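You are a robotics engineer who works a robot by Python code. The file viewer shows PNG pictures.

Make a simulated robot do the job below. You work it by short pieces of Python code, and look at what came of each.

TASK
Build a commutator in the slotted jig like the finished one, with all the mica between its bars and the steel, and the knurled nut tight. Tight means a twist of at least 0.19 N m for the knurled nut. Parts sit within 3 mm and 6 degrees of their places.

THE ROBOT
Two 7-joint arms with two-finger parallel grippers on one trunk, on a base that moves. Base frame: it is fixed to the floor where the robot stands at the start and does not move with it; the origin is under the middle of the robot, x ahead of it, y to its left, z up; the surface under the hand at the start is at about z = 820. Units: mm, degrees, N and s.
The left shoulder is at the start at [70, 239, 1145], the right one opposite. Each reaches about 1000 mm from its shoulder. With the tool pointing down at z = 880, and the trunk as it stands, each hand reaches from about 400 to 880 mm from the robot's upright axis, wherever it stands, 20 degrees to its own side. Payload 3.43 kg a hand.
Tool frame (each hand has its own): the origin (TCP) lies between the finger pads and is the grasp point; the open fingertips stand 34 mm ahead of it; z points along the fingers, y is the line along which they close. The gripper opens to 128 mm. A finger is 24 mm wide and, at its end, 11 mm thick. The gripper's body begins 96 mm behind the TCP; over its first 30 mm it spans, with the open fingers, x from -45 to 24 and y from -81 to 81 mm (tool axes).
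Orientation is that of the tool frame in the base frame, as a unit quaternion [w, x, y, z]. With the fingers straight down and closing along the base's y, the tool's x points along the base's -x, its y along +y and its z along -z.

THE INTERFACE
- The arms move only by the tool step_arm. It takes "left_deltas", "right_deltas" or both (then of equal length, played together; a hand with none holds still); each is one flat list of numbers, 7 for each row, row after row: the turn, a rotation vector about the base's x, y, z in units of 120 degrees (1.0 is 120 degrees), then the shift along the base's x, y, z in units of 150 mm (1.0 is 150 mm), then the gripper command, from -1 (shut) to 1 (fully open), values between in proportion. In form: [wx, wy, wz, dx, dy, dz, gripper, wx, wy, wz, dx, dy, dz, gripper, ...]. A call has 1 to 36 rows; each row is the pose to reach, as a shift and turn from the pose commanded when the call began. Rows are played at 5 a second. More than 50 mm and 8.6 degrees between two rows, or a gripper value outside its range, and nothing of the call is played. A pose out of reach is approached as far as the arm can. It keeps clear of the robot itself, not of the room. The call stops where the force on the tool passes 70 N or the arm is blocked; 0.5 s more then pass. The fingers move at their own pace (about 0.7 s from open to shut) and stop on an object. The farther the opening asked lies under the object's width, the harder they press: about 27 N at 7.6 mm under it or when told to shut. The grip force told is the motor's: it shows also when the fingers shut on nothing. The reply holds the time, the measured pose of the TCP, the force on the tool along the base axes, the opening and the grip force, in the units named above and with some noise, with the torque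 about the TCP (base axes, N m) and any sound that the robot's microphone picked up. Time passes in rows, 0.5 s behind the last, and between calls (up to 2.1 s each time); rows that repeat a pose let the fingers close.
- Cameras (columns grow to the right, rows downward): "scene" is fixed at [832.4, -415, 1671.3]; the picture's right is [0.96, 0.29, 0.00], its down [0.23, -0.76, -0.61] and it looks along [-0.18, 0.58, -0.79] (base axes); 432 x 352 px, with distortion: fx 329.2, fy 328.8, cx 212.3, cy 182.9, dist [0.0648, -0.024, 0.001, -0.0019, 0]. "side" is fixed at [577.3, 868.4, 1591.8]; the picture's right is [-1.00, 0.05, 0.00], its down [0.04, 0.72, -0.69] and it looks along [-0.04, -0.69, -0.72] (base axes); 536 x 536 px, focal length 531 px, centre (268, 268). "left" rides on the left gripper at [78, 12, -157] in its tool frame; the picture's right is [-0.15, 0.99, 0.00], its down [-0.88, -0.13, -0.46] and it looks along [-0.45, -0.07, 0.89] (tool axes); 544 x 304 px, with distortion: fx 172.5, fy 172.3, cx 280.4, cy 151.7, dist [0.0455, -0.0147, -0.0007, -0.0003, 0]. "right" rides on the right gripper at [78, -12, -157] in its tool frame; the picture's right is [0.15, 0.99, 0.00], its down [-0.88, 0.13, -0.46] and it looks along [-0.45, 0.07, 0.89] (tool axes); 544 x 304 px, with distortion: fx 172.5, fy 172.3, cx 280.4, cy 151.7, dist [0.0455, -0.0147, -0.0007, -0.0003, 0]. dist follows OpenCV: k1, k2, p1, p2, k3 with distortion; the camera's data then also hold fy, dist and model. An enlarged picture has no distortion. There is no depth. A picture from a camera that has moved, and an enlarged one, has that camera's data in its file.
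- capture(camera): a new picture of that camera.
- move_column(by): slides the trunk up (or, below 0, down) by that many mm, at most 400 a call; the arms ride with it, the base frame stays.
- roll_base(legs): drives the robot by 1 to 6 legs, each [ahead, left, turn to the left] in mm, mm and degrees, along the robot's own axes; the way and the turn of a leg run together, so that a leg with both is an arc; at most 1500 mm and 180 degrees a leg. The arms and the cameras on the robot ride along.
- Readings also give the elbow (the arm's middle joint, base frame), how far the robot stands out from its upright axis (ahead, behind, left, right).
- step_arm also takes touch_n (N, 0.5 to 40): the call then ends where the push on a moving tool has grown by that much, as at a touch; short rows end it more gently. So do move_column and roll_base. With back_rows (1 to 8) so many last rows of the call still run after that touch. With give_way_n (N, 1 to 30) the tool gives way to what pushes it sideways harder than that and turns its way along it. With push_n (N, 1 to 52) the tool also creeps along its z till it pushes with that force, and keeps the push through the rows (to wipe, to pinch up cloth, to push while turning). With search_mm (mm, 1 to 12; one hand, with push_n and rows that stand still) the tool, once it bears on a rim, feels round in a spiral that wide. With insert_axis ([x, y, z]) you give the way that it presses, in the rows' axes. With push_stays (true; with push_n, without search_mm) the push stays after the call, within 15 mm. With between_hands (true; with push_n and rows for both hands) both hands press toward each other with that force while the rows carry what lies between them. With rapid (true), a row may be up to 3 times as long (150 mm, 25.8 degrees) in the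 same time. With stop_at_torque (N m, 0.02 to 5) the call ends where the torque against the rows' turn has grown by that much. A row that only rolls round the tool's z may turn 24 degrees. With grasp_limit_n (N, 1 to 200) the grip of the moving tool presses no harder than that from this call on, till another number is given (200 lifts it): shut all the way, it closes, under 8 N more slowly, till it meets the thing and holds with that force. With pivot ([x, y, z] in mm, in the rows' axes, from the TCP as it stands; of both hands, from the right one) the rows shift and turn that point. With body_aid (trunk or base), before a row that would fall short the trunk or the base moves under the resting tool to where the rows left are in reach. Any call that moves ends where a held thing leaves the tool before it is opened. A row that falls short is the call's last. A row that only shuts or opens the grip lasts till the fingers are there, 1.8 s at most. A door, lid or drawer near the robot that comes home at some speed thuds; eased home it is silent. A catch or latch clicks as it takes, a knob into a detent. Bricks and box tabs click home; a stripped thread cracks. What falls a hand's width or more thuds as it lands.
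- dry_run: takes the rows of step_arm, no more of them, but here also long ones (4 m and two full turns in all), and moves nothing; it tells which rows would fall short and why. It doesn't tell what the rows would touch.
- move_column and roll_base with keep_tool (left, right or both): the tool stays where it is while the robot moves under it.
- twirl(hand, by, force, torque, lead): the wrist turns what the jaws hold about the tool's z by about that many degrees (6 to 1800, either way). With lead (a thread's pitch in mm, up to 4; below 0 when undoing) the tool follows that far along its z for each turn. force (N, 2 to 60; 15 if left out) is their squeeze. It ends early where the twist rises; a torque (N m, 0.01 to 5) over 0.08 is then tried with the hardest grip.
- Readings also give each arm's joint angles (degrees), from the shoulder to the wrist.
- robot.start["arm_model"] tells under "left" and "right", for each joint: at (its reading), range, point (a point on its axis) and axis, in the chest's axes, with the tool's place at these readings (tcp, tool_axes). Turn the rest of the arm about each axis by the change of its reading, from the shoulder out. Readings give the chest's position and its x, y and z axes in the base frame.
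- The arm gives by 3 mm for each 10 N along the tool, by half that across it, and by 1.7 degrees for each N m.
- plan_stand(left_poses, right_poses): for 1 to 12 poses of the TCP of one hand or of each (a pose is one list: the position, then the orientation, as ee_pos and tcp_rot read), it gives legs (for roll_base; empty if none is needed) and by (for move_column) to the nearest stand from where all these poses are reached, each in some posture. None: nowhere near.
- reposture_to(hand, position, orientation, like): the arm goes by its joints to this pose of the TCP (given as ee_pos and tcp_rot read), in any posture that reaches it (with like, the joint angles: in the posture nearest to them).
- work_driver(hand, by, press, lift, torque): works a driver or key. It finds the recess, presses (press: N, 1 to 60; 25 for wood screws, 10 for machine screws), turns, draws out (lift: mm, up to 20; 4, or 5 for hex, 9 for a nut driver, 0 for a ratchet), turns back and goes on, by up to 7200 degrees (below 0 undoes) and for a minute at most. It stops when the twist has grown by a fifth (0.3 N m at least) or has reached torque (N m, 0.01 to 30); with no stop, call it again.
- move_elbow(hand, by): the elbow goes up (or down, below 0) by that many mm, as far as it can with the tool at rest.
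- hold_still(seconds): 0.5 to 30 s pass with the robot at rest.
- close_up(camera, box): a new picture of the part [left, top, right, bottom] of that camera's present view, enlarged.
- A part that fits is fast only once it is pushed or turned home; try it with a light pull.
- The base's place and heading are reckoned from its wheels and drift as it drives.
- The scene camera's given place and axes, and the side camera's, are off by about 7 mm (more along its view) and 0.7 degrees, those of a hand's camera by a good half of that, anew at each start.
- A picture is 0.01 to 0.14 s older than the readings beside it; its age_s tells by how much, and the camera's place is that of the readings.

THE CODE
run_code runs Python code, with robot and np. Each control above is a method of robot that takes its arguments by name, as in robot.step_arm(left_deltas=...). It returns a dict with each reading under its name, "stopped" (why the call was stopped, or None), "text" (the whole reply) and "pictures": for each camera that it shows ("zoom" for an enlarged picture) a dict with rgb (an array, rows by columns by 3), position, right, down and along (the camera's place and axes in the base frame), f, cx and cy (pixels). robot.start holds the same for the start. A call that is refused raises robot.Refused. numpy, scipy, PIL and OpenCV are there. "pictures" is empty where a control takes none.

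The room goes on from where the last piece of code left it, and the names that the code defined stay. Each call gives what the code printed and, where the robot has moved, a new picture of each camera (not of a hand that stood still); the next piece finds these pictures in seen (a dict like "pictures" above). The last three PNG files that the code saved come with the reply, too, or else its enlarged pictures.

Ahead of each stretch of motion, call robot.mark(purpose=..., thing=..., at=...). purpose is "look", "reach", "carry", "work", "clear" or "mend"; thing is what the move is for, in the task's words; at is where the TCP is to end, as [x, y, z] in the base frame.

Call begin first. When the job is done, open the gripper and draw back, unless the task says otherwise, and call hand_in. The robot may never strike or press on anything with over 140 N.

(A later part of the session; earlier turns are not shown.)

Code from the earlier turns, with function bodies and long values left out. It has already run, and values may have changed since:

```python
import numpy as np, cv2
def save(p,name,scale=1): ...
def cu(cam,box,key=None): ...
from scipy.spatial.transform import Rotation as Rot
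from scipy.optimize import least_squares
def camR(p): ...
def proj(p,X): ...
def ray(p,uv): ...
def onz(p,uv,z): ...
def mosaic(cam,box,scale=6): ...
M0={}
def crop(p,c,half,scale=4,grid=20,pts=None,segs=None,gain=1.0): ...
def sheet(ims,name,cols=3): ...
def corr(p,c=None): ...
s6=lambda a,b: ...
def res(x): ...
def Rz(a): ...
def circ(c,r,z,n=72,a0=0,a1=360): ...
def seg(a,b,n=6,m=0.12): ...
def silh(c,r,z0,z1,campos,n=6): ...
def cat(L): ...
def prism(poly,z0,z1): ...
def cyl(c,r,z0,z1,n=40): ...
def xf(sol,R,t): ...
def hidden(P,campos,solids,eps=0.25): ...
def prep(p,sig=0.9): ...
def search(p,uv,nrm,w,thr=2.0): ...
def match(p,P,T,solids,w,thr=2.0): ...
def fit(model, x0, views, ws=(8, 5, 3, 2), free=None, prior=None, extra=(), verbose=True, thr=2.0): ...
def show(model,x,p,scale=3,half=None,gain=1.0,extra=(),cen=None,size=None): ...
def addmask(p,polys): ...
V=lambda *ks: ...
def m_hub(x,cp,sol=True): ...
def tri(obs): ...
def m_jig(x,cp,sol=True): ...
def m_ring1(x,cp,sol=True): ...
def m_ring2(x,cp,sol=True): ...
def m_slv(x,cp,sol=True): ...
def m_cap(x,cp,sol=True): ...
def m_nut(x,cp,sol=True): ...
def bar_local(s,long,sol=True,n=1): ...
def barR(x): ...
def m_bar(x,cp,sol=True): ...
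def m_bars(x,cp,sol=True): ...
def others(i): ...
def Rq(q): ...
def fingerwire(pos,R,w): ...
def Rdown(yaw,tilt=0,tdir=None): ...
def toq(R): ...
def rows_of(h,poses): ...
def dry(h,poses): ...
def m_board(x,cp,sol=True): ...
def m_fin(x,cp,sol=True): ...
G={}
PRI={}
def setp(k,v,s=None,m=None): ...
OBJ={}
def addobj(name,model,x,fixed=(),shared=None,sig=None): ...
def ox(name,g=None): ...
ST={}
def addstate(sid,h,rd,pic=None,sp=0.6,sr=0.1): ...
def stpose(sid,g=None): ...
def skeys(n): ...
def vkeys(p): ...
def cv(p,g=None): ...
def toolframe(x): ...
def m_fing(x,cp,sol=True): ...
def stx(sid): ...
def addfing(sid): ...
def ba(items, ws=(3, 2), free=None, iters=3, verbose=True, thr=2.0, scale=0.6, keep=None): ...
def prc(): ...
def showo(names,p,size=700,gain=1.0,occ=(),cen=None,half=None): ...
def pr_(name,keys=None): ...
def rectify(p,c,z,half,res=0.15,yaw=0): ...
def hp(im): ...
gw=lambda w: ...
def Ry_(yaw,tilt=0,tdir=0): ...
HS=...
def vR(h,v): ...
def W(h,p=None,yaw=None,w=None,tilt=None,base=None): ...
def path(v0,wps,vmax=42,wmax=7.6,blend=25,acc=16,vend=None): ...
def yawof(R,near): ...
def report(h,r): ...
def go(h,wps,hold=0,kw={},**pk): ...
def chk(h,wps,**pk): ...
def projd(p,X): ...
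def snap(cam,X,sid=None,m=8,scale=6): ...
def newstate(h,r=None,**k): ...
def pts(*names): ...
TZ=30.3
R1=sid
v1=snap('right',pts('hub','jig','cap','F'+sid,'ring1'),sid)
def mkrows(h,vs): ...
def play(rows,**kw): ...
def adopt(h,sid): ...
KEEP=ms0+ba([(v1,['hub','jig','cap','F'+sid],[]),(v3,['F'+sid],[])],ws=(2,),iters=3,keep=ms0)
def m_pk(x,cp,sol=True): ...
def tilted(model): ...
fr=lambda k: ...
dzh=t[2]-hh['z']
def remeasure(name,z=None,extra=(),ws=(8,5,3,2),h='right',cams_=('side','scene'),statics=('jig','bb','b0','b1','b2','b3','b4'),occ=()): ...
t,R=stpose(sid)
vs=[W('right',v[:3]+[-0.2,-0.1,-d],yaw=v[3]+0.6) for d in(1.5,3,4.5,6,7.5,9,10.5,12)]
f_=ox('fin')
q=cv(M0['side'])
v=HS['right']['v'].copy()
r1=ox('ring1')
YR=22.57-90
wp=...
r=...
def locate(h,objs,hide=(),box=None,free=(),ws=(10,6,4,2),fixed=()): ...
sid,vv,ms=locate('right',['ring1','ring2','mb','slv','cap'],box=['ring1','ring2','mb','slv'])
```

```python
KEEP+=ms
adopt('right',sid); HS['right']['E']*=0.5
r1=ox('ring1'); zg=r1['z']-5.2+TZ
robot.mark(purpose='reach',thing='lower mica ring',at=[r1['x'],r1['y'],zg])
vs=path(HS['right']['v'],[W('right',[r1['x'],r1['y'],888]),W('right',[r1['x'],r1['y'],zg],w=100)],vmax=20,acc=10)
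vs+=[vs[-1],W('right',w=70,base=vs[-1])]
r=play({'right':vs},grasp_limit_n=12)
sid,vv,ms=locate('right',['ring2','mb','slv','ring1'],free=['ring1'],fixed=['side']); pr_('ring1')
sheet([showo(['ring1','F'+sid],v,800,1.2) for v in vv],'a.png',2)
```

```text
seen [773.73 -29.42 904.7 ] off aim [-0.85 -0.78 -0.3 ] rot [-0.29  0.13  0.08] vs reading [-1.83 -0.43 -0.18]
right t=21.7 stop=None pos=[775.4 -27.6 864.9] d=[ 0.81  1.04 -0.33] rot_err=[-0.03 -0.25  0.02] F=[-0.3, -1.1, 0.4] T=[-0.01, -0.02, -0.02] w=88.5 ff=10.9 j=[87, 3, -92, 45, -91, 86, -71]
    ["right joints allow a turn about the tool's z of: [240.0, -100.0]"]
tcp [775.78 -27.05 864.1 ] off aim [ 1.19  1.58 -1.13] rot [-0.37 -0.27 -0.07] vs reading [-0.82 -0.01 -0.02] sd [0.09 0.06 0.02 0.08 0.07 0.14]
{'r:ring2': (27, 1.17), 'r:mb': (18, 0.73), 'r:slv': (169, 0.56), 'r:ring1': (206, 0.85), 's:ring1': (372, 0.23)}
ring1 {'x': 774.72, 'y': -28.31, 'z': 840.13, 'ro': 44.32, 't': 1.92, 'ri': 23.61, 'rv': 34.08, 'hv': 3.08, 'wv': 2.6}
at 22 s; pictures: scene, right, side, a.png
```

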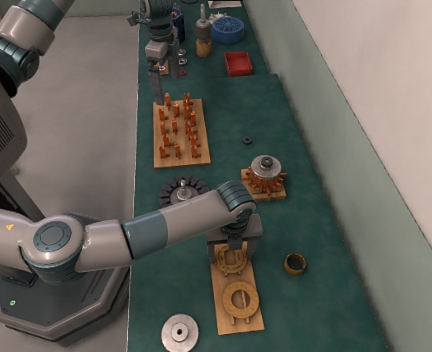

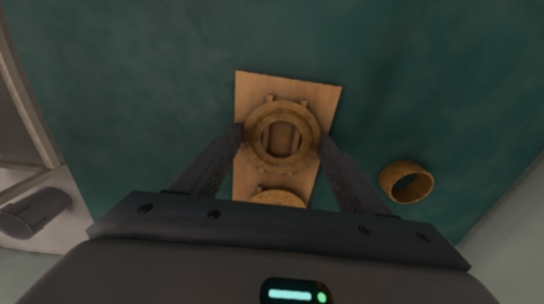

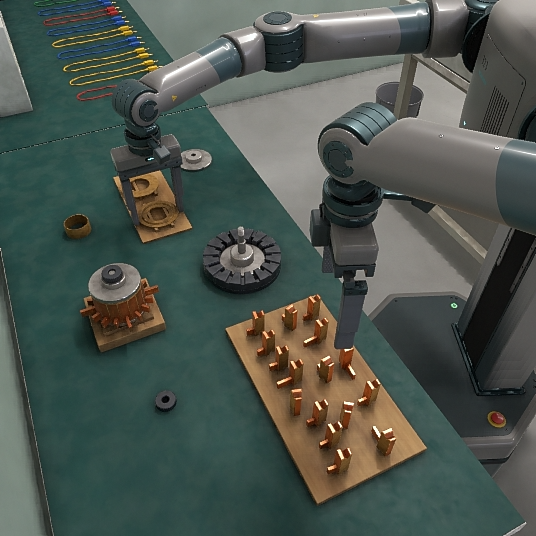

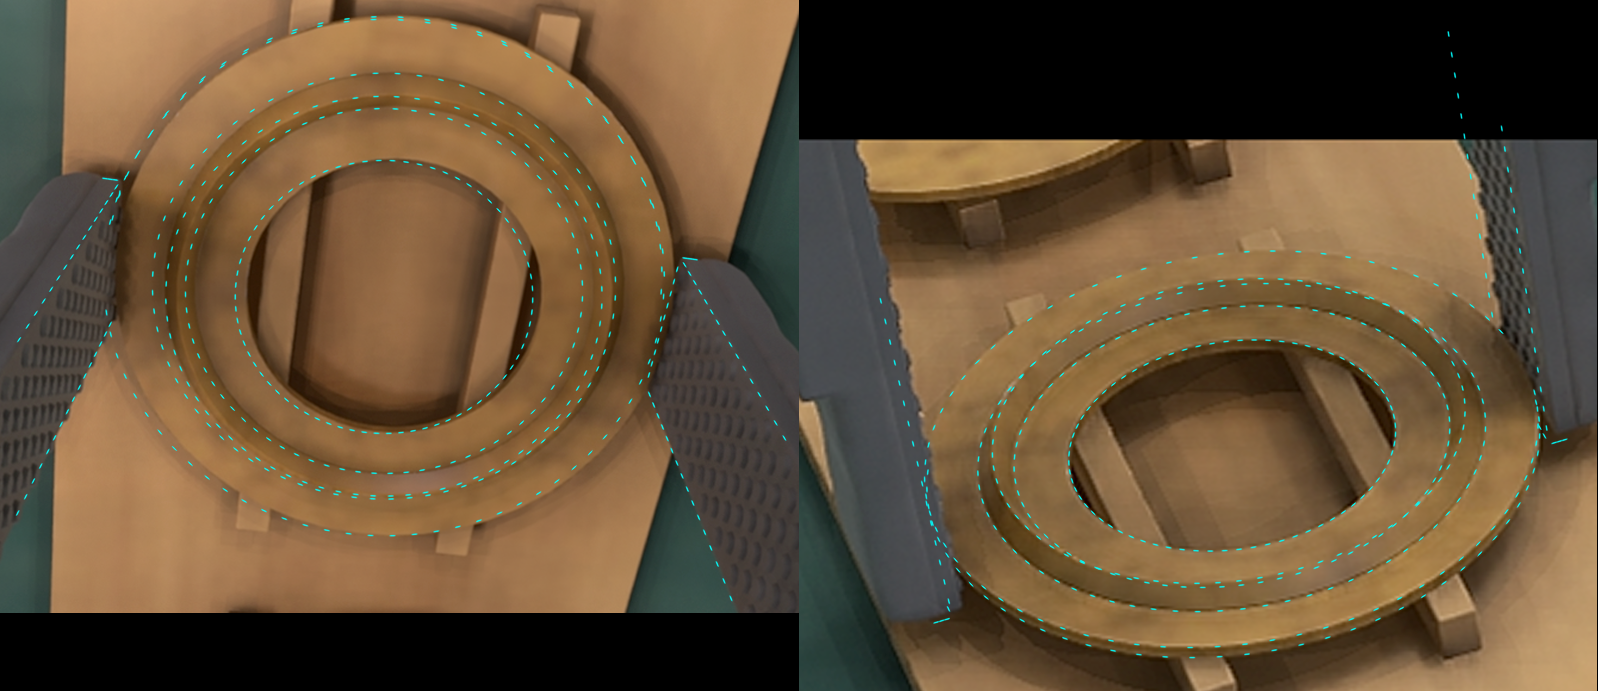

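```python
def coarse(p,names,occ,rad=22):
    q=cv(p); g=prep(p); out={n:OBJ[n]['model'](ox(n),q['position'],True) for n in list(names)+list(occ)}; S=sum([list(o[2]) for o in out.values()],[])
    P=np.vstack([out[n][0] for n in names]); T=np.vstack([out[n][1] for n in names]); uv=proj(q,P); H,Wd=g.shape[:2]
    ok=~hidden(P,q['position'],S)&(uv[:,0]>rad+3)&(uv[:,1]>rad+3)&(uv[:,0]<Wd-rad-3)&(uv[:,1]<H-rad-3)
    if ok.sum()<12: return None
    P,T,uv=P[ok],T[ok],uv[ok]; t=proj(q,P+0.05*T)-uv; t/=np.linalg.norm(t,axis=1,keepdims=True); n=np.stack([-t[:,1],t[:,0]],1)
    if 'gx' not in p:
        gg=cv2.GaussianBlur(g,(0,0),1.2); p['gx']=cv2.Sobel(gg,cv2.CV_32F,1,0)/8; p['gy']=cv2.Sobel(gg,cv2.CV_32F,0,1)/8
    sc=np.zeros((2*rad+1,)*2)
    for (u,v),(a,b) in zip(uv.astype(int),n):
        sl=(slice(v-rad,v+rad+1),slice(u-rad,u+rad+1)); m=np.linalg.norm(p['gx'][sl]*a+p['gy'][sl]*b,axis=2); sc+=m/(m+3.)
    iy,ix_=np.unravel_index(sc.argmax(),sc.shape); return P,uv+[ix_-rad,iy-rad],ok
def precenter(sid,p,objs,occ,rad=22):
    cs=[c for c in(coarse(p,[n],[o for o in list(objs)+list(occ) if o!=n],rad) for n in objs if n not in('bb','mb')) if c is not None]
    ks=skeys(sid)
    def r(v):
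        q=cv(p,{**G,**dict(zip(ks,v))}); return np.concatenate([(proj(q,P).mean(0)-uv.mean(0))/1.5 for P,uv,_ in cs]+[[v[i]/PRI[k][1] for i,k in enumerate(ks)]])
    so=least_squares(r,[G[k] for k in ks],loss='soft_l1'); G.update(zip(ks,so.x))
def preobj(name,views,occ,rad=18,keys='xyz'):
    cs=[(p,coarse(p,[name],occ,rad)) for p in views]; cs=[(p,c) for p,c in cs if c is not None]; ks=[f'{name}.{a}' for a in keys]; v0=np.array([G[k] for k in ks]); qs=[cv(p) for p,c in cs]
    def r(v):
        x=ox(name,{**G,**dict(zip(ks,v))})
        return np.concatenate([(proj(q,OBJ[name]['model'](x,q['position'],False)[0][c[2]]).mean(0)-c[1].mean(0))/1.5 for q,(p,c) in zip(qs,cs)]+[(v-v0)/2.])
    so=least_squares(r,v0,loss='soft_l1'); G.update(zip(ks,so.x))
def locate(h,objs,hide=(),box=None,held=None,fixed=(),ws=(5,3,2),hk=('x','y','z','a','tx','ty'),quiet=False):
    sid=newstate(h,sp=1.0,sr=0.2); F='F'+sid; hl=[held] if held else []
    vh=snap(h,pts(*(box or objs),F,*hl),sid); vf=[snap(c,pts(*hl),m=10) for c in fixed]
    precenter(sid,vh,objs,[F]+hl+list(hide))
    ms=ba([(vh,list(objs),[F]+hl+list(hide))],ws=ws,free=lambda k:k.startswith(sid+'.'),verbose=False); info=dict(ba.info)
    if held:
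        preobj(held,[vh]+vf,[F]+list(objs)+list(hide))
        for a in 'xyz': PRI[f'{held}.{a}']=(G[f'{held}.{a}'],3.)
        ba([(v,hl,[F]+list(hide)+list(objs)) for v in [vh]+vf],ws=ws,free=lambda k:k.startswith(sid+'.') or any(k==f'{held}.{a}' for a in hk),keep=ms,verbose=False); info=dict(ba.info); pr_(held,hk)
    t,R=stpose(sid); print('tcp',t,'off aim',t-HS[h]['v'][:3],'rot',np.degrees(Rot.from_matrix(R@vR(h,HS[h]['v']).T).as_rotvec()),'vs reading',t-ST[sid]['p'])
    if not quiet: print({k[0][:2]+':'+k[1]:v for k,v in info.items()})
    return sid,[vh]+vf,ms
def heldobj(name,src,model,**kw):
    x=dict(ox(src)); x.update(tx=0,ty=0); x.update(kw)
    for k in list(G):
        if k.startswith(name+'.'): del G[k]
    addobj(name,model,x,fixed=[k for k in x if k not in('x','y','z','a','tx','ty')],sig=dict(tx=1.5,ty=1.5,a=2))
    for k in('tx','ty'): PRI[f'{name}.{k}']=(0,1.5)
j=ox('jig'); v=HS['right']['v'].copy()
wp=[W('right',v[:3]+[0,0,60]),W('right',[v[0]-60,v[1]+50,985]),W('right',[j['x'],j['y'],985]),W('right',[j['x'],j['y'],899])]
if chk('right',wp,vmax=38,blend=[30,40,22]):
    robot.mark(purpose='carry',thing='lower mica ring',at=[j['x'],j['y'],886])
    r=go('right',wp,vmax=38,blend=[30,40,22],hold=1)
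heldobj('r1H','ring1',tilted(m_ring1),x=j['x'],y=j['y'],z=899-25.1)
sid,vv,ms=locate('right',['jig','hubH','b0','b1','b2','b3','b4'],held='r1H',fixed=['side','scene'])
sheet([showo(['r1H','hubH','F'+sid],v,650,1.2,occ=['jig']) for v in vv],'a.png',3)
```

```text
13 rows: every row is in reach
right t=24.7 stop=None pos=[593.9 123.4 900.2] d=[0.96 0.82 1.2 ] rot_err=[0.22 0.13 0.27] F=[0.3, -0.2, -0.8] T=[0.03, 0.01, -0.01] w=88.5 ff=10.9 j=[90, 0, -91, 80, -90, 88, -33]
    ["right joints allow a turn about the tool's z of: [200.0, -130.0]"]
r1H {'x': 593.71, 'y': 122.92, 'z': 875.7, 'tx': 0.14, 'ty': -0.05}
tcp [593.76 123.11 900.35] off aim [0.82 0.54 1.35] rot [0.29 0.43 0.19] vs reading [-0.4  -0.52  0.94]
{'ri:r1H': (365, 0.44), 'si:r1H': (354, 0.33), 'sc:r1H': (373, 0.2), 'ri:jig': (204, 0.66), 'ri:hubH': (86, 0.79)}
at 25 s; pictures: scene, right, side, a.png
```

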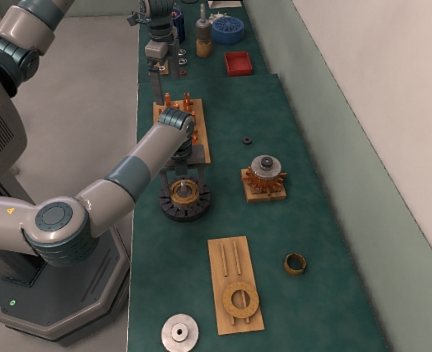

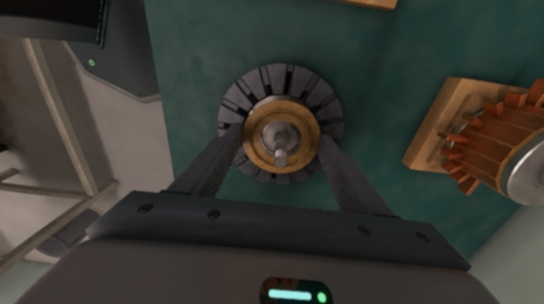

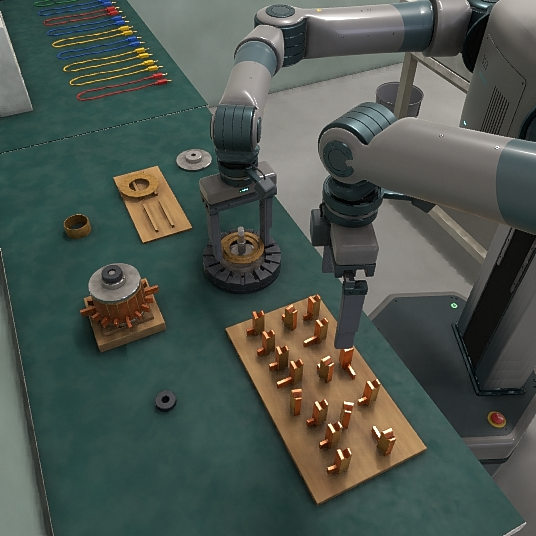

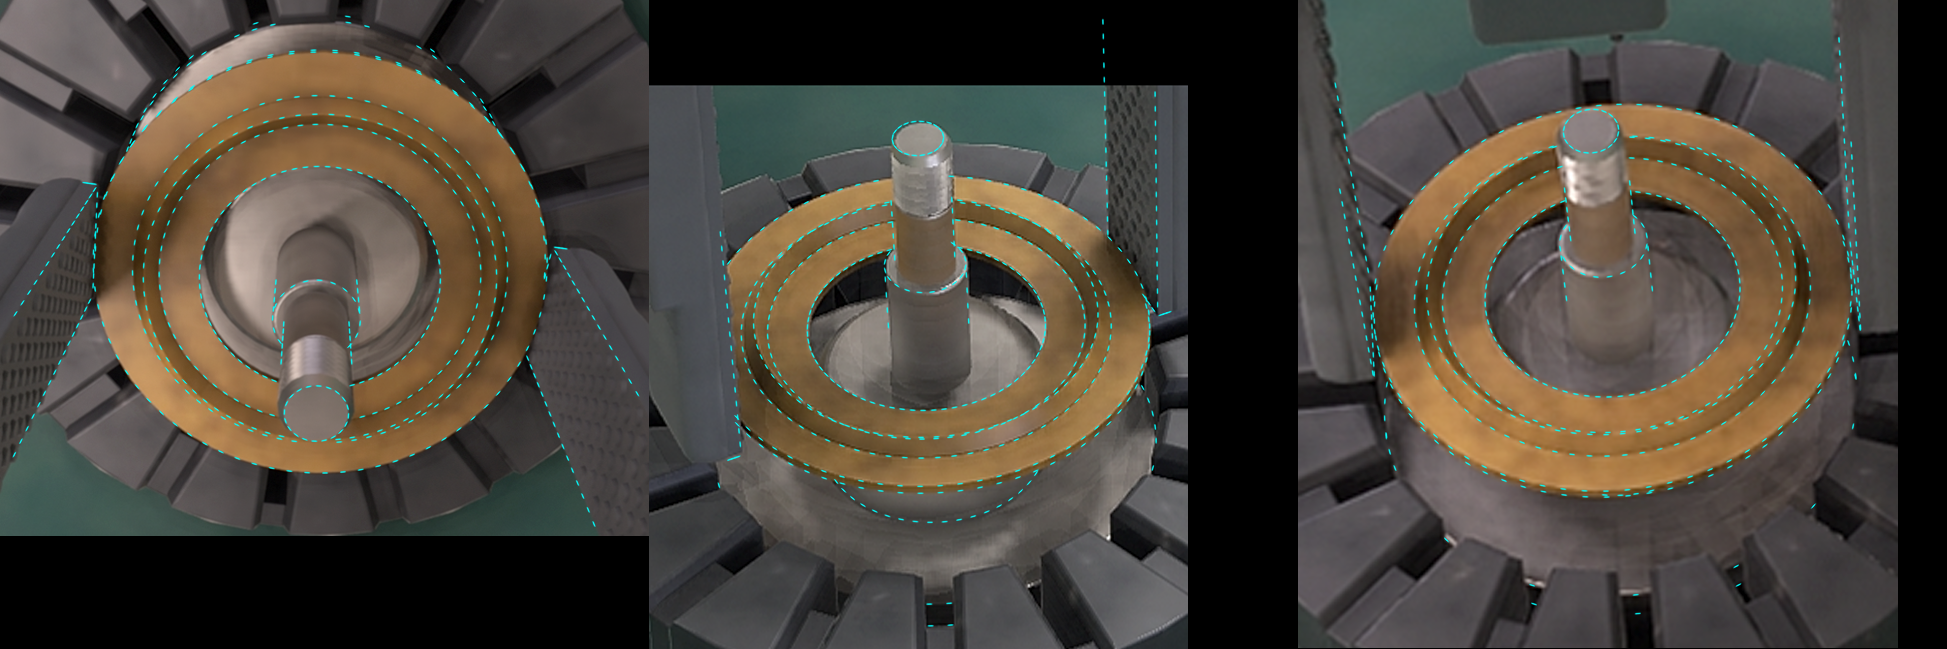

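```python
t,R=stpose(sid); o=ox('r1H'); C=np.array([593.0,122.5]); HS['right']['v'][:3]=t
xy=t[:2]+C-[o['x'],o['y']]
robot.mark(purpose='carry',thing='lower mica ring',at=[*xy,885])
vs=[W('right',[*xy,z]) for z in(898,895,892,890,888,886.5,885,883.5,882)]
r=play({'right':vs},touch_n=3)
G['r1H.z']=r['right_ee_pos'][2]-24.7
sid,vv,ms=locate('right',['jig','hubH'],held='r1H',fixed=['side','scene'])
sheet([showo(['r1H','hubH','F'+sid],v,650,1.2,occ=['jig']) for v in vv],'a.png',3)
```

```text
right t=27.2 stop=stopped in row 9 (right hand): the force on the tool changed by as much as was asked; the commanded pose now lies on the row's line, as far along as the tool got pos=[592.9 123.5 885.1] d=[-0.14  0.81  3.1 ] rot_err=[0.22 0.13 0.27] F=[0.8, 0.7, 0.9] T=[0.03, 0.03, -0.01] w=88.5 ff=10.8 j=[89, 0, -92, 80, -91, 87, -33]
    ["right joints allow a turn about the tool's z of: [200.0, -130.0]"]
r1H {'x': 593.17, 'y': 122.07, 'z': 859.6, 'tx': 0.01, 'ty': -0.05}
tcp [593.12 122.29 884.6 ] off aim [ 0.22 -1.21 -0.5 ] rot [0.33 0.48 0.13] vs reading [-0.35 -0.18  0.53]
{'ri:r1H': (336, 0.56), 'si:r1H': (329, 0.31), 'sc:r1H': (351, 0.26), 'ri:jig': (231, 0.64), 'ri:hubH': (133, 0.62)}
at 27 s; pictures: scene, right, side, a.png
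```

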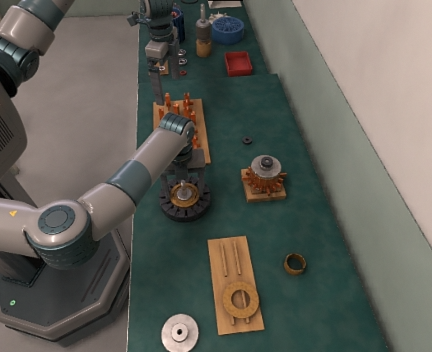

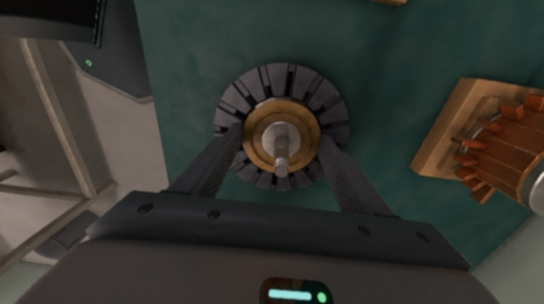

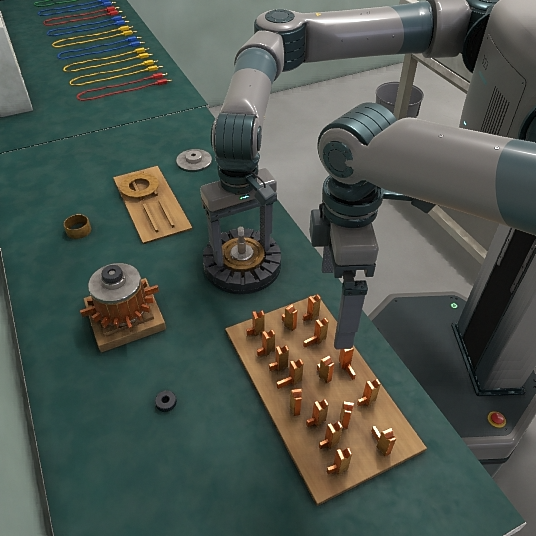

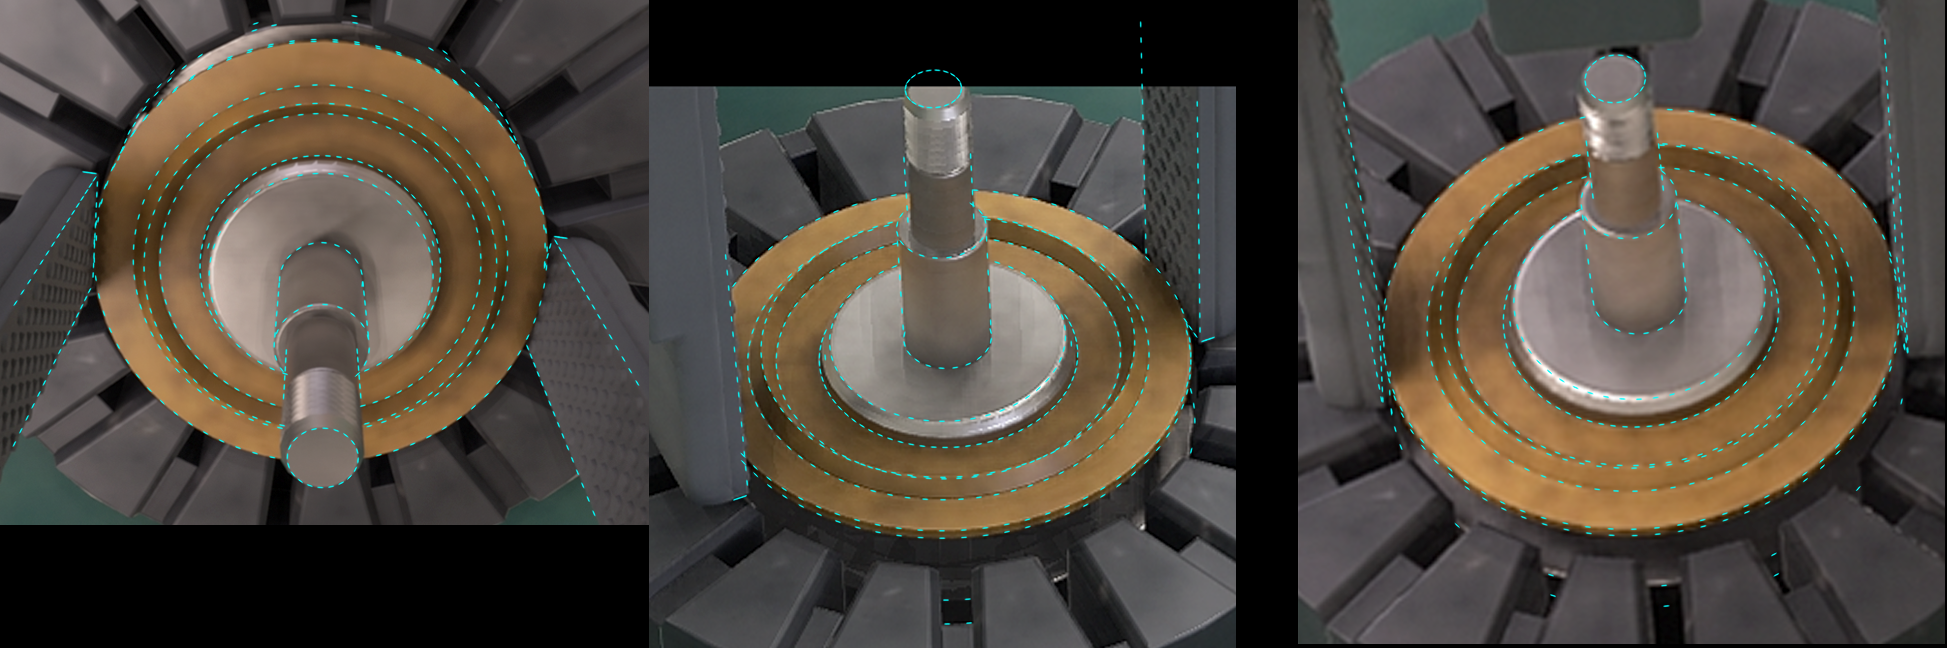

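```python
t,R=stpose(sid); HS['right']['v'][:3]=t; HS['right']['tdir']=16.; HS['right']['E']=np.array([0.15,0.15,0])
s=ox('slv'); TS=37; Rs=Rdown(16,TS,16); gs=np.array([-2.9,0,18.5]); top=np.array([s['x'],s['y'],s['z']]); ps=top-Rs@gs; print(ps)
v=HS['right']['v'].copy()
wp=[W('right',[v[0],v[1],990],w=102),W('right',ps+[-45,-8,75],yaw=12,tilt=TS-2,w=70),W('right',ps+[-14,-4,40],yaw=16,tilt=TS,w=66)]
chk('right',wp+[W('right',ps,yaw=16,tilt=TS,w=66)])
print(robot.dry_run(right_deltas=mkrows('right',[W('right',[700,0,990]),W('right',[826.5,-129.6,920]),W('right',[826.5,-129.6,866])]))['text'])
```

```text
[930.69  -1.55 862.09]
19 rows: every row is in reach
every row is in reach
at 27 s; pictures: scene, side
```

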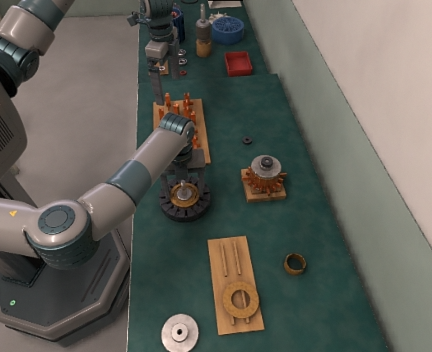

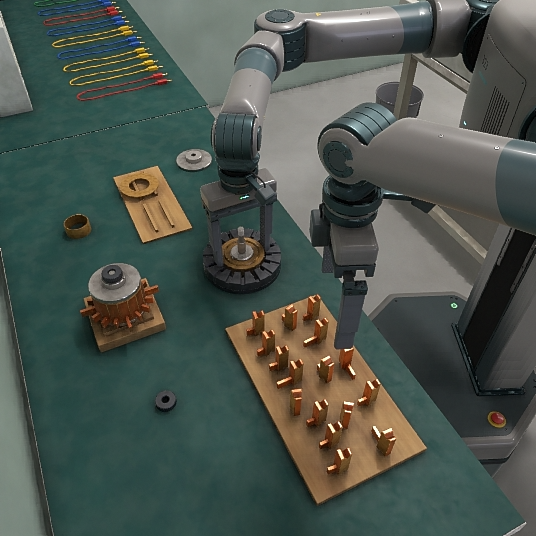

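```python
robot.mark(purpose='clear',thing='lower mica ring',at=[v[0],v[1],990])
r=play({'right':[W('right',w=100)]})
robot.mark(purpose='reach',thing='mica sleeve',at=[float(a) for a in ps])
r=go('right',wp,hold=1)
heldobj('r1H','ring1',tilted(m_ring1),x=593,y=122.5,z=844.3)
vf=[snap(c,pts('jig','hubH')) for c in('side','scene')]
ba([(p,['r1H','hubH','jig'],[]) for p in vf],ws=(4,2),free=lambda k:k.startswith(('r1H.','hubH.')) or k in('jig.x','jig.y','jig.a','jig.z')); pr_('r1H',['x','y','z','tx','ty']); pr_('hubH',['x','y','z','tx','ty']); pr_('jig',['x','y','z','a'])
sid,vv,ms=locate('right',['slv','ring2','mb'],box=['slv','ring2'])
sheet([showo(['r1H','hubH'],p,650,1.2,occ=['jig']) for p in vf]+[showo(['slv','F'+sid],vv[0],650,1.2)],'a.png',3)
```

```text
right t=28.0 stop=None pos=[592.6 123.5 884.6] d=[-0.52  1.21  0.  ] rot_err=[ 0.22 -0.29  0.18] F=[0.6, 1.0, 0.5] T=[0.01, 0.05, 0.0] w=100.0 ff=0.1 j=[89, 0, -92, 80, -91, 87, -32]
    ["right joints allow a turn about the tool's z of: [200.0, -130.0]"]
right t=32.4 stop=None pos=[916.8  -3.6 901. ] d=[ 0.11  1.95 -1.09] rot_err=[0.16 0.04 0.18] F=[-0.5, 0.0, -0.8] T=[-0.03, 0.01, -0.01] w=66.5 ff=0.0 j=[87, 4, -94, 44, -107, 52, -148]
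    ["right joints allow a turn about the tool's z of: [340.0, -20.0]"]
med 0.322 n 1415
r1H {'x': 593.28, 'y': 122.32, 'z': 844.11, 'tx': -0.05, 'ty': 0.15}
hubH {'x': 592.93, 'y': 122.78, 'z': 842.07, 'tx': 0.24, 'ty': 0.13}
jig {'x': 592.96, 'y': 122.48, 'z': 834.02, 'a': 22.54}
tcp [917.33  -4.25 901.86] off aim [ 0.65  1.31 -0.23] rot [0.16 0.   0.07] vs reading [0.59 0.11 0.8 ]
{'ri:slv': (176, 0.25), 'ri:ring2': (12, 0.27), 'ri:mb': (10, 0.21)}
at 32 s; pictures: scene, right, side, a.png
```

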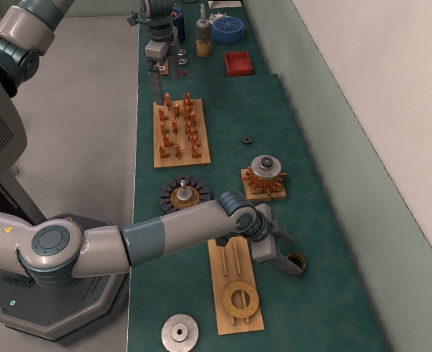

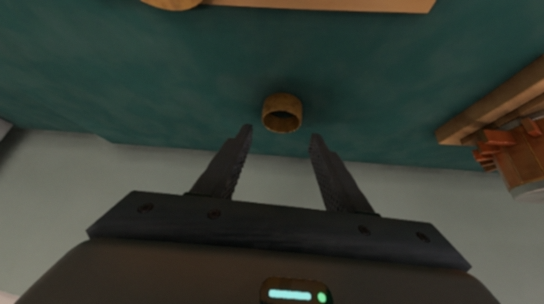

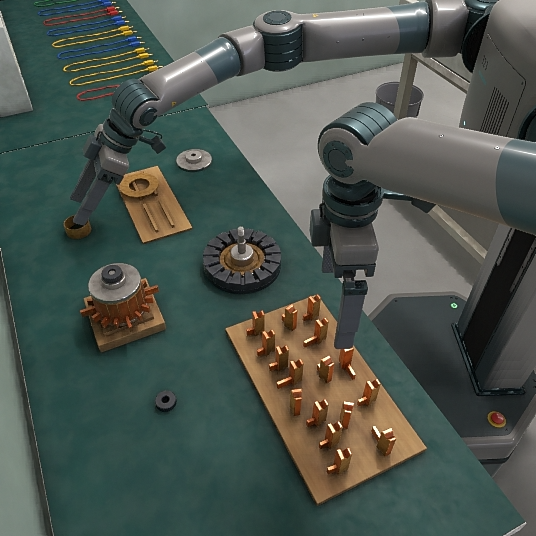

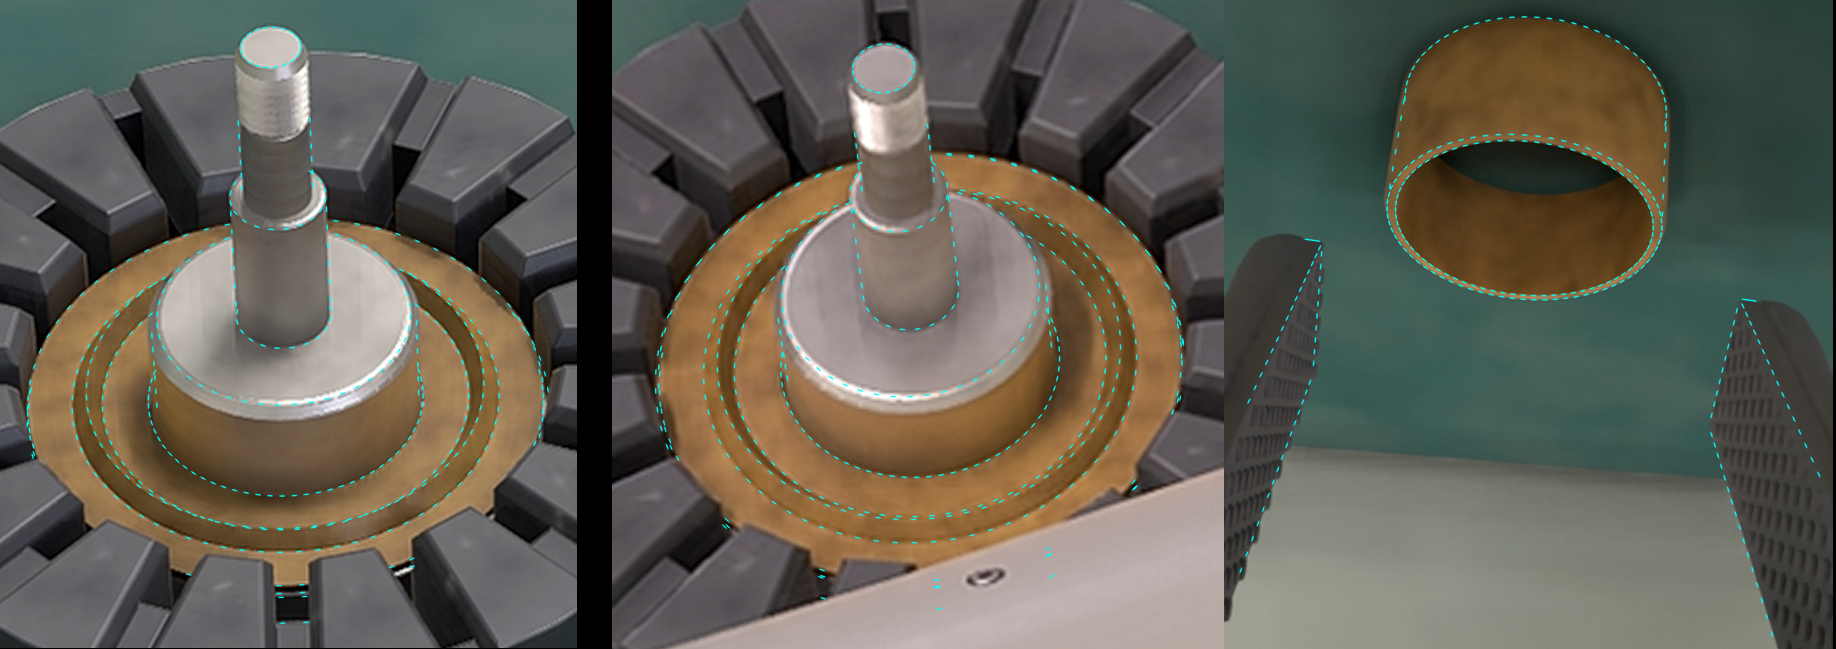

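```python
adopt('right',sid); HS['right']['E']*=0
robot.mark(purpose='reach',thing='mica sleeve',at=[float(a) for a in ps])
vs=path(HS['right']['v'],[W('right',ps+[-3,-1,14]),W('right',ps,w=62)],vmax=20,acc=10)
vs+=[vs[-1],W('right',w=34,base=vs[-1])]
r=play({'right':vs},grasp_limit_n=12)
assert 45<r['right_width']<54
C=np.array([593.0,122.55]); pj=lambda zb: np.array([*C,zb+s['h']])-Rs@gs
v=HS['right']['v'].copy()
wp=[W('right',v[:3]+[-10,0,70]),W('right',pj(950)+[120,-45,0]),W('right',pj(950)),W('right',pj(873))]
if chk('right',wp,vmax=40,blend=[30,40,16]):
    robot.mark(purpose='carry',thing='mica sleeve',at=[float(a) for a in pj(844)])
    r=go('right',wp,vmax=40,blend=[30,40,16],hold=1)
    heldobj('sH','slv',tilted(m_slv),x=C[0],y=C[1],z=873+s['h'])
    sid,vv,ms=locate('right',['jig','hubH','r1H'],held='sH',fixed=['side','scene'])
    sheet([showo(['sH','hubH','F'+sid],v,650,1.2,occ=['jig']) for v in vv],'a.png',3)
```

```text
seen [917.33  -4.25 901.86] off aim [ 0.65  1.31 -0.23] rot [0.16 0.   0.07] vs reading [0.59 0.11 0.8 ]
right t=36.1 stop=None pos=[929.   -2.5 862. ] d=[-1.69 -0.95 -0.09] rot_err=[0.05 0.03 0.14] F=[0.9, 0.3, 0.3] T=[0.02, 0.0, 0.03] w=50.7 ff=10.6 j=[84, 0, -94, 34, -106, 48, -155]
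    ["right joints allow a turn about the tool's z of: [340.0, -10.0]"]
16 rows: every row is in reach
right t=40.5 stop=None pos=[580.5 117.4 910.5] d=[ 0.43 -1.44 -1.45] rot_err=[0.05 0.03 0.14] F=[0.3, 0.1, -0.7] T=[-0.02, -0.01, 0.04] w=50.7 ff=10.7 j=[94, 6, -101, 112, -128, 81, -83]
    ["right joints allow a turn about the tool's z of: [300.0, -120.0]"]
sH {'x': 594.13, 'y': 122.13, 'z': 898.84, 'tx': -0.08, 'ty': -0.08}
tcp [581.97 118.52 912.26] off aim [ 1.9  -0.32  0.31] rot [-0.05 -0.02  0.17] vs reading [2.14 0.54 1.61]
{'ri:sH': (167, 0.32), 'si:sH': (116, 0.31), 'sc:sH': (110, 0.12), 'ri:jig': (214, 0.54), 'ri:hubH': (70, 0.53), 'ri:r1H': (228, 0.54)}
at 41 s; pictures: scene, right, side, a.png
```

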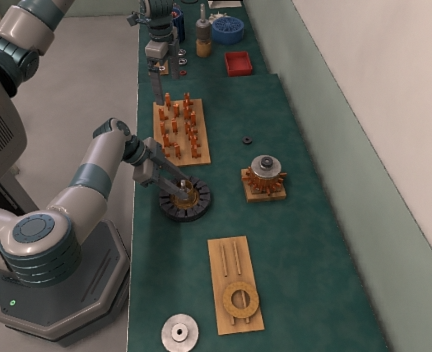

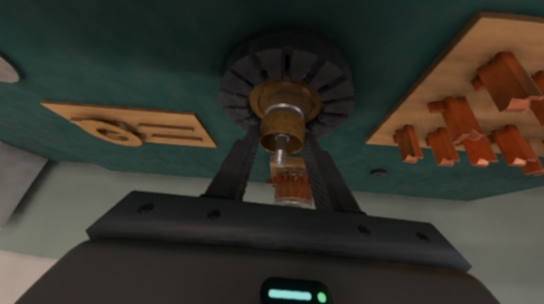

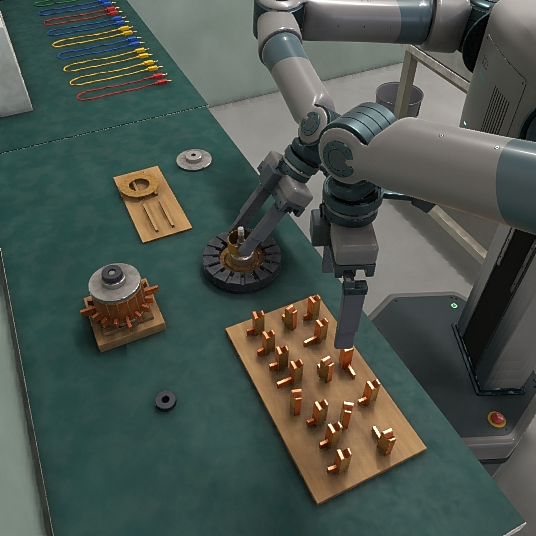

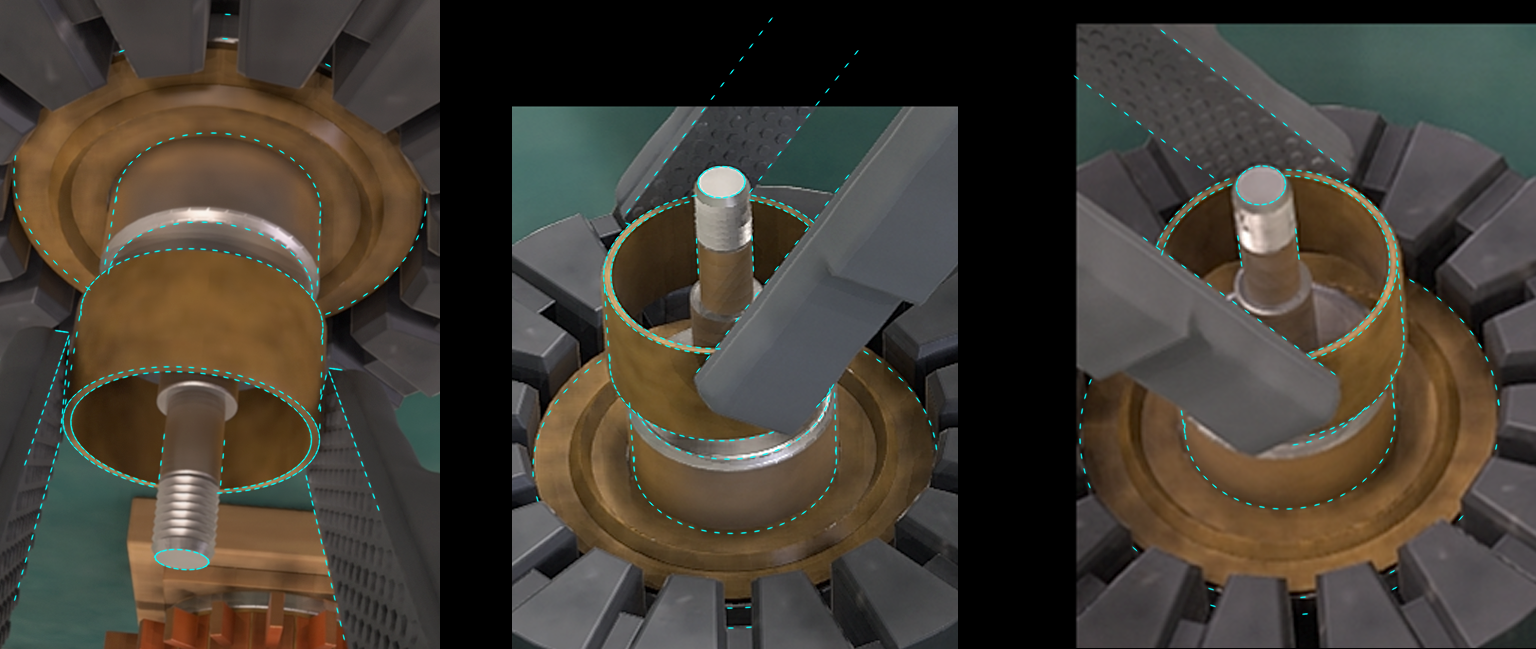

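```python
thread_view=vv[0]
t,R=stpose(sid); o=ox('sH'); HS['right']['v'][:3]=t; C=np.array([592.95,122.7])
xy=t[:2]+C-[o['x'],o['y']]; zs=t[2]-(o['z']-870.0)
robot.mark(purpose='carry',thing='mica sleeve',at=[*xy,zs])
vs=[W('right',[*xy,zs+d]) for d in(27,24.5,22,19,16,12,8,5,3,1.5,0,-1.5,-3)]
r=play({'right':vs},touch_n=4); print('sleeve top about',r['right_ee_pos'][2]-zs+870)
G['sH.z']=r['right_ee_pos'][2]-zs+870+1; G['sH.x'],G['sH.y']=C
sid,vv,ms=locate('right',['jig','hubH','r1H'],held='sH',fixed=['side','scene'])
sheet([showo(['sH','hubH','F'+sid],v,650,1.2,occ=['jig']) for v in vv],'a.png',3)
```

```text
right t=43.4 stop=None pos=[578.6 119.  879.7] d=[-2.19 -0.09 -0.72] rot_err=[-0.16 -0.    0.07] F=[0.2, -2.1, 1.6] T=[-0.03, 0.0, -0.02] w=50.7 ff=10.1 j=[91, 5, -103, 111, -132, 80, -82]
    ["right joints allow a turn about the tool's z of: [300.0, -120.0]"]
sleeve top about 866.2805937382662
sH {'x': 592.92, 'y': 122.89, 'z': 869.02, 'tx': -0.23, 'ty': -0.25}
tcp [580.74 119.39 882.47] off aim [-0.06  0.3   2.05] rot [-0.15 -0.04  0.18] vs reading [2.07 0.8  2.59]
{'ri:sH': (131, 0.34), 'si:sH': (84, 0.26), 'sc:sH': (89, 0.2), 'ri:jig': (211, 0.54), 'ri:hubH': (66, 0.7), 'ri:r1H': (130, 0.69)}
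at 43 s; pictures: scene, right, side, a.png
```

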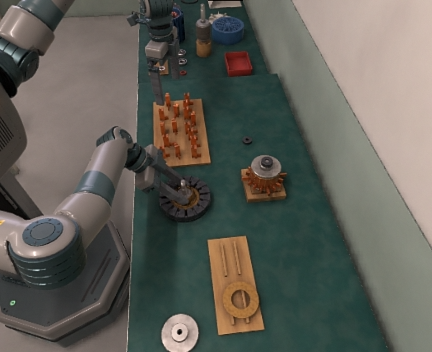

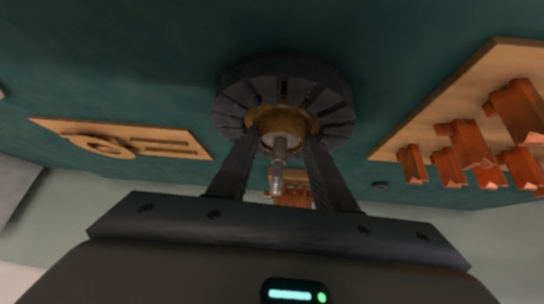

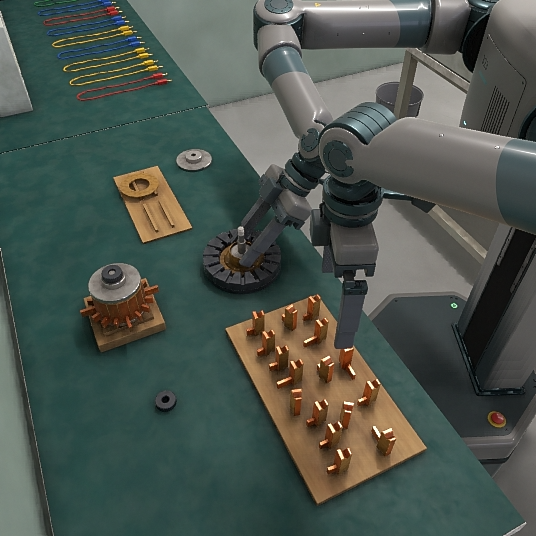

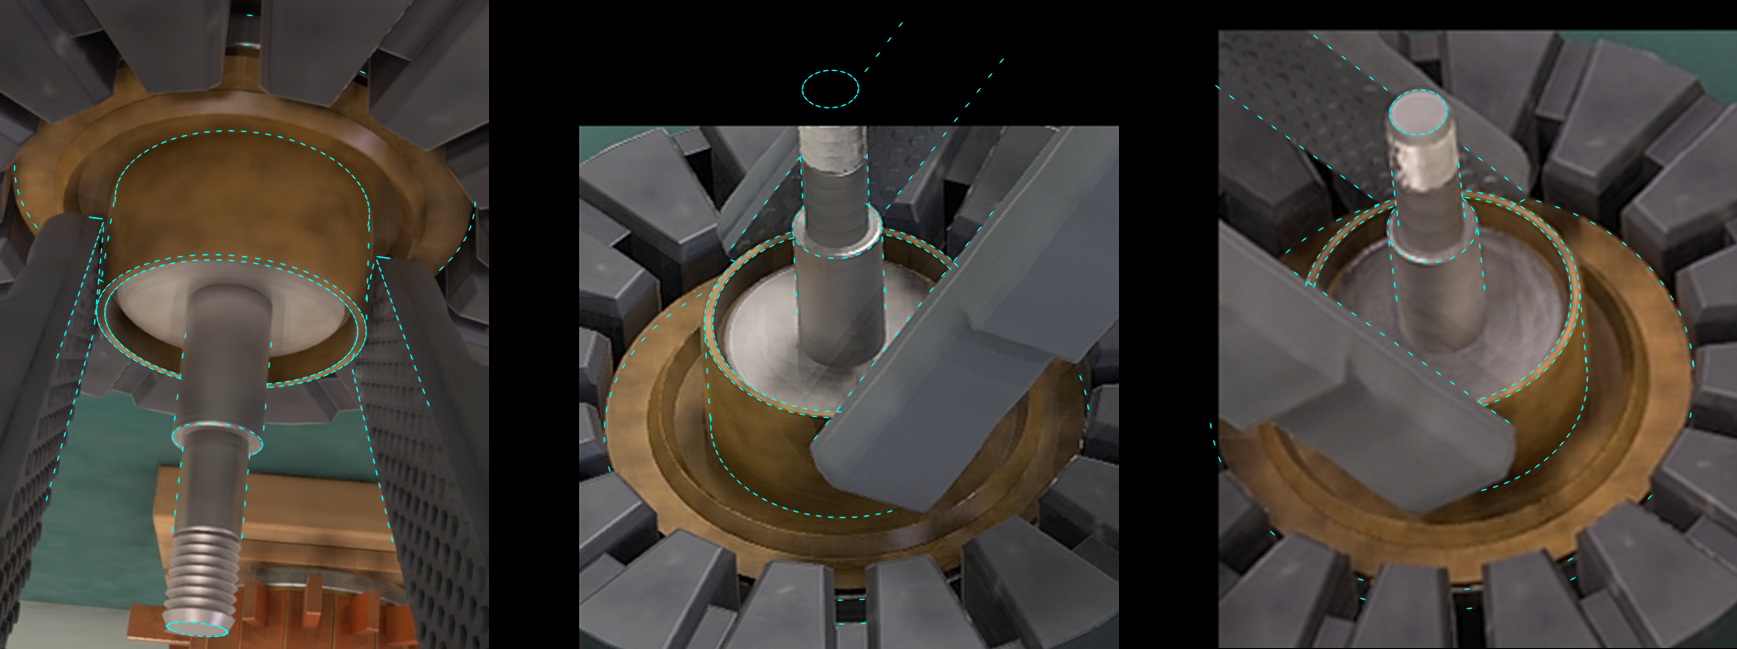

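```python
SLV_sid=sid
q=cv(v1); t,R=stpose(R1)
ys=np.arange(10,50,0.1); zs_=np.arange(-60,40,0.1); Y,Zz=np.meshgrid(ys,zs_); ims=[]
for sg in(1,-1):
    P=np.stack([11.5+0*Y,sg*(Y+10),Zz],-1)@R.T+t; uv=(proj(q,P)-0.5).astype(np.float32); im=cv2.remap(v1['rgb'],uv[...,0],uv[...,1],cv2.INTER_CUBIC); im=(255*(im/255.)**0.6).astype(np.uint8)
    for k in range(0,40,5): cv2.line(im,(k*10,0),(k*10,999),(255,255,0),1); cv2.putText(im,str(k),(k*10+2,12),0,0.4,(255,255,0))
    for k in range(-50,40,10): cv2.putText(im,str(k),(360,(k+60)*10),0,0.4,(255,255,0))
    ims.append(im)
# thread
q=cv(vv[0]); d=q['position'][:2]-C; d/=np.linalg.norm(d); zz=np.arange(900,927,0.03); ph=np.radians(np.arange(-70,70,0.35)); a0=np.arctan2(d[1],d[0]); A_,Z_=np.meshgrid(ph+a0,zz[::-1])
P=np.stack([C[0]+5.7*np.cos(A_),C[1]+5.7*np.sin(A_),Z_],-1); uv=(proj(q,P)-0.5).astype(np.float32); im=cv2.remap(vv[0]['rgb'],uv[...,0],uv[...,1],cv2.INTER_CUBIC); ims.append(im)
pr=im[:,150:250].mean((1,2))[::-1]; from scipy.signal import find_peaks
pk=find_peaks(-pr,prominence=6)[0]; print(zz[pk],np.diff(zz[pk]))
sheet(ims,'a.png',3)
SEQ=[(4,4,1),(5,2,1),(6,3,1),(7,12,2),(8,8,2),(9,10,2),(10,7,2),(11,1,2),(12,14,2),(13,15,1),(14,5,1),(15,13,1),(0,6,1),(1,11,1),(2,9,1),(3,0,1)]
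def polydist(A,B):
    if cv2.intersectConvexConvex(A.astype(np.float32),B.astype(np.float32))[0]>0: return -1
    return min(min(-cv2.pointPolygonTest(B.astype(np.float32),tuple(map(float,p)),True) for p in A),min(-cv2.pointPolygonTest(A.astype(np.float32),tuple(map(float,p)),True) for p in B))
def loc2(b,P): return np.array(P,float)@Rz(b['a'])[:2,:2].T+[b['x'],b['y']]
left=set(range(16))
for n,(k,i,opt) in enumerate(SEQ):
    left.discard(i); b=ox(f'b{i}'); yo=7.7 if 0<n<14 else 0; w=28
    F=[loc2(b,[(1.1+s*w/2,yo-12),(1.1+s*(w/2+11),yo-12),(1.1+s*(w/2+11),yo+12),(1.1+s*w/2,yo+12)]) for s in(1,-1)]
    ds=[(round(min(polydist(f,loc2(ox(f'b{m}'),[(-7.8,-5),(10,-8.6),(10,8.6),(-7.8,5)])) for f in F),1),m) for m in left]
    print(n,'slot',k,'bar',i,b['long'],round(b['a']),min(ds) if ds else None)
```

```text
[910.32 912.15 913.89 915.66 917.37 919.14 920.88 922.62] [1.83 1.74 1.77 1.71 1.77 1.74 1.74]
0 slot 4 bar 4 1 26 (28.4, 1)
1 slot 5 bar 2 0 27 (17.1, 1)
2 slot 6 bar 3 0 23 (13.1, 5)
3 slot 7 bar 12 0 -103 (0.2, 13)
4 slot 8 bar 8 1 110 (30.4, 7)
5 slot 9 bar 10 0 -84 (18.2, 11)
6 slot 10 bar 7 0 -60 (14.8, 6)
7 slot 11 bar 1 0 -51 (21.3, 0)
8 slot 12 bar 14 1 -70 (38.8, 13)
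9 slot 13 bar 15 0 17 (29.0, 13)
10 slot 14 bar 5 0 16 (6.6, 6)
11 slot 15 bar 13 0 23 (27.5, 11)
12 slot 0 bar 6 1 23 (51.7, 11)
13 slot 1 bar 11 0 23 (56.2, 9)
14 slot 2 bar 9 0 23 (195.8, 0)
15 slot 3 bar 0 0 16 None
at 43 s; pictures: a.png
```

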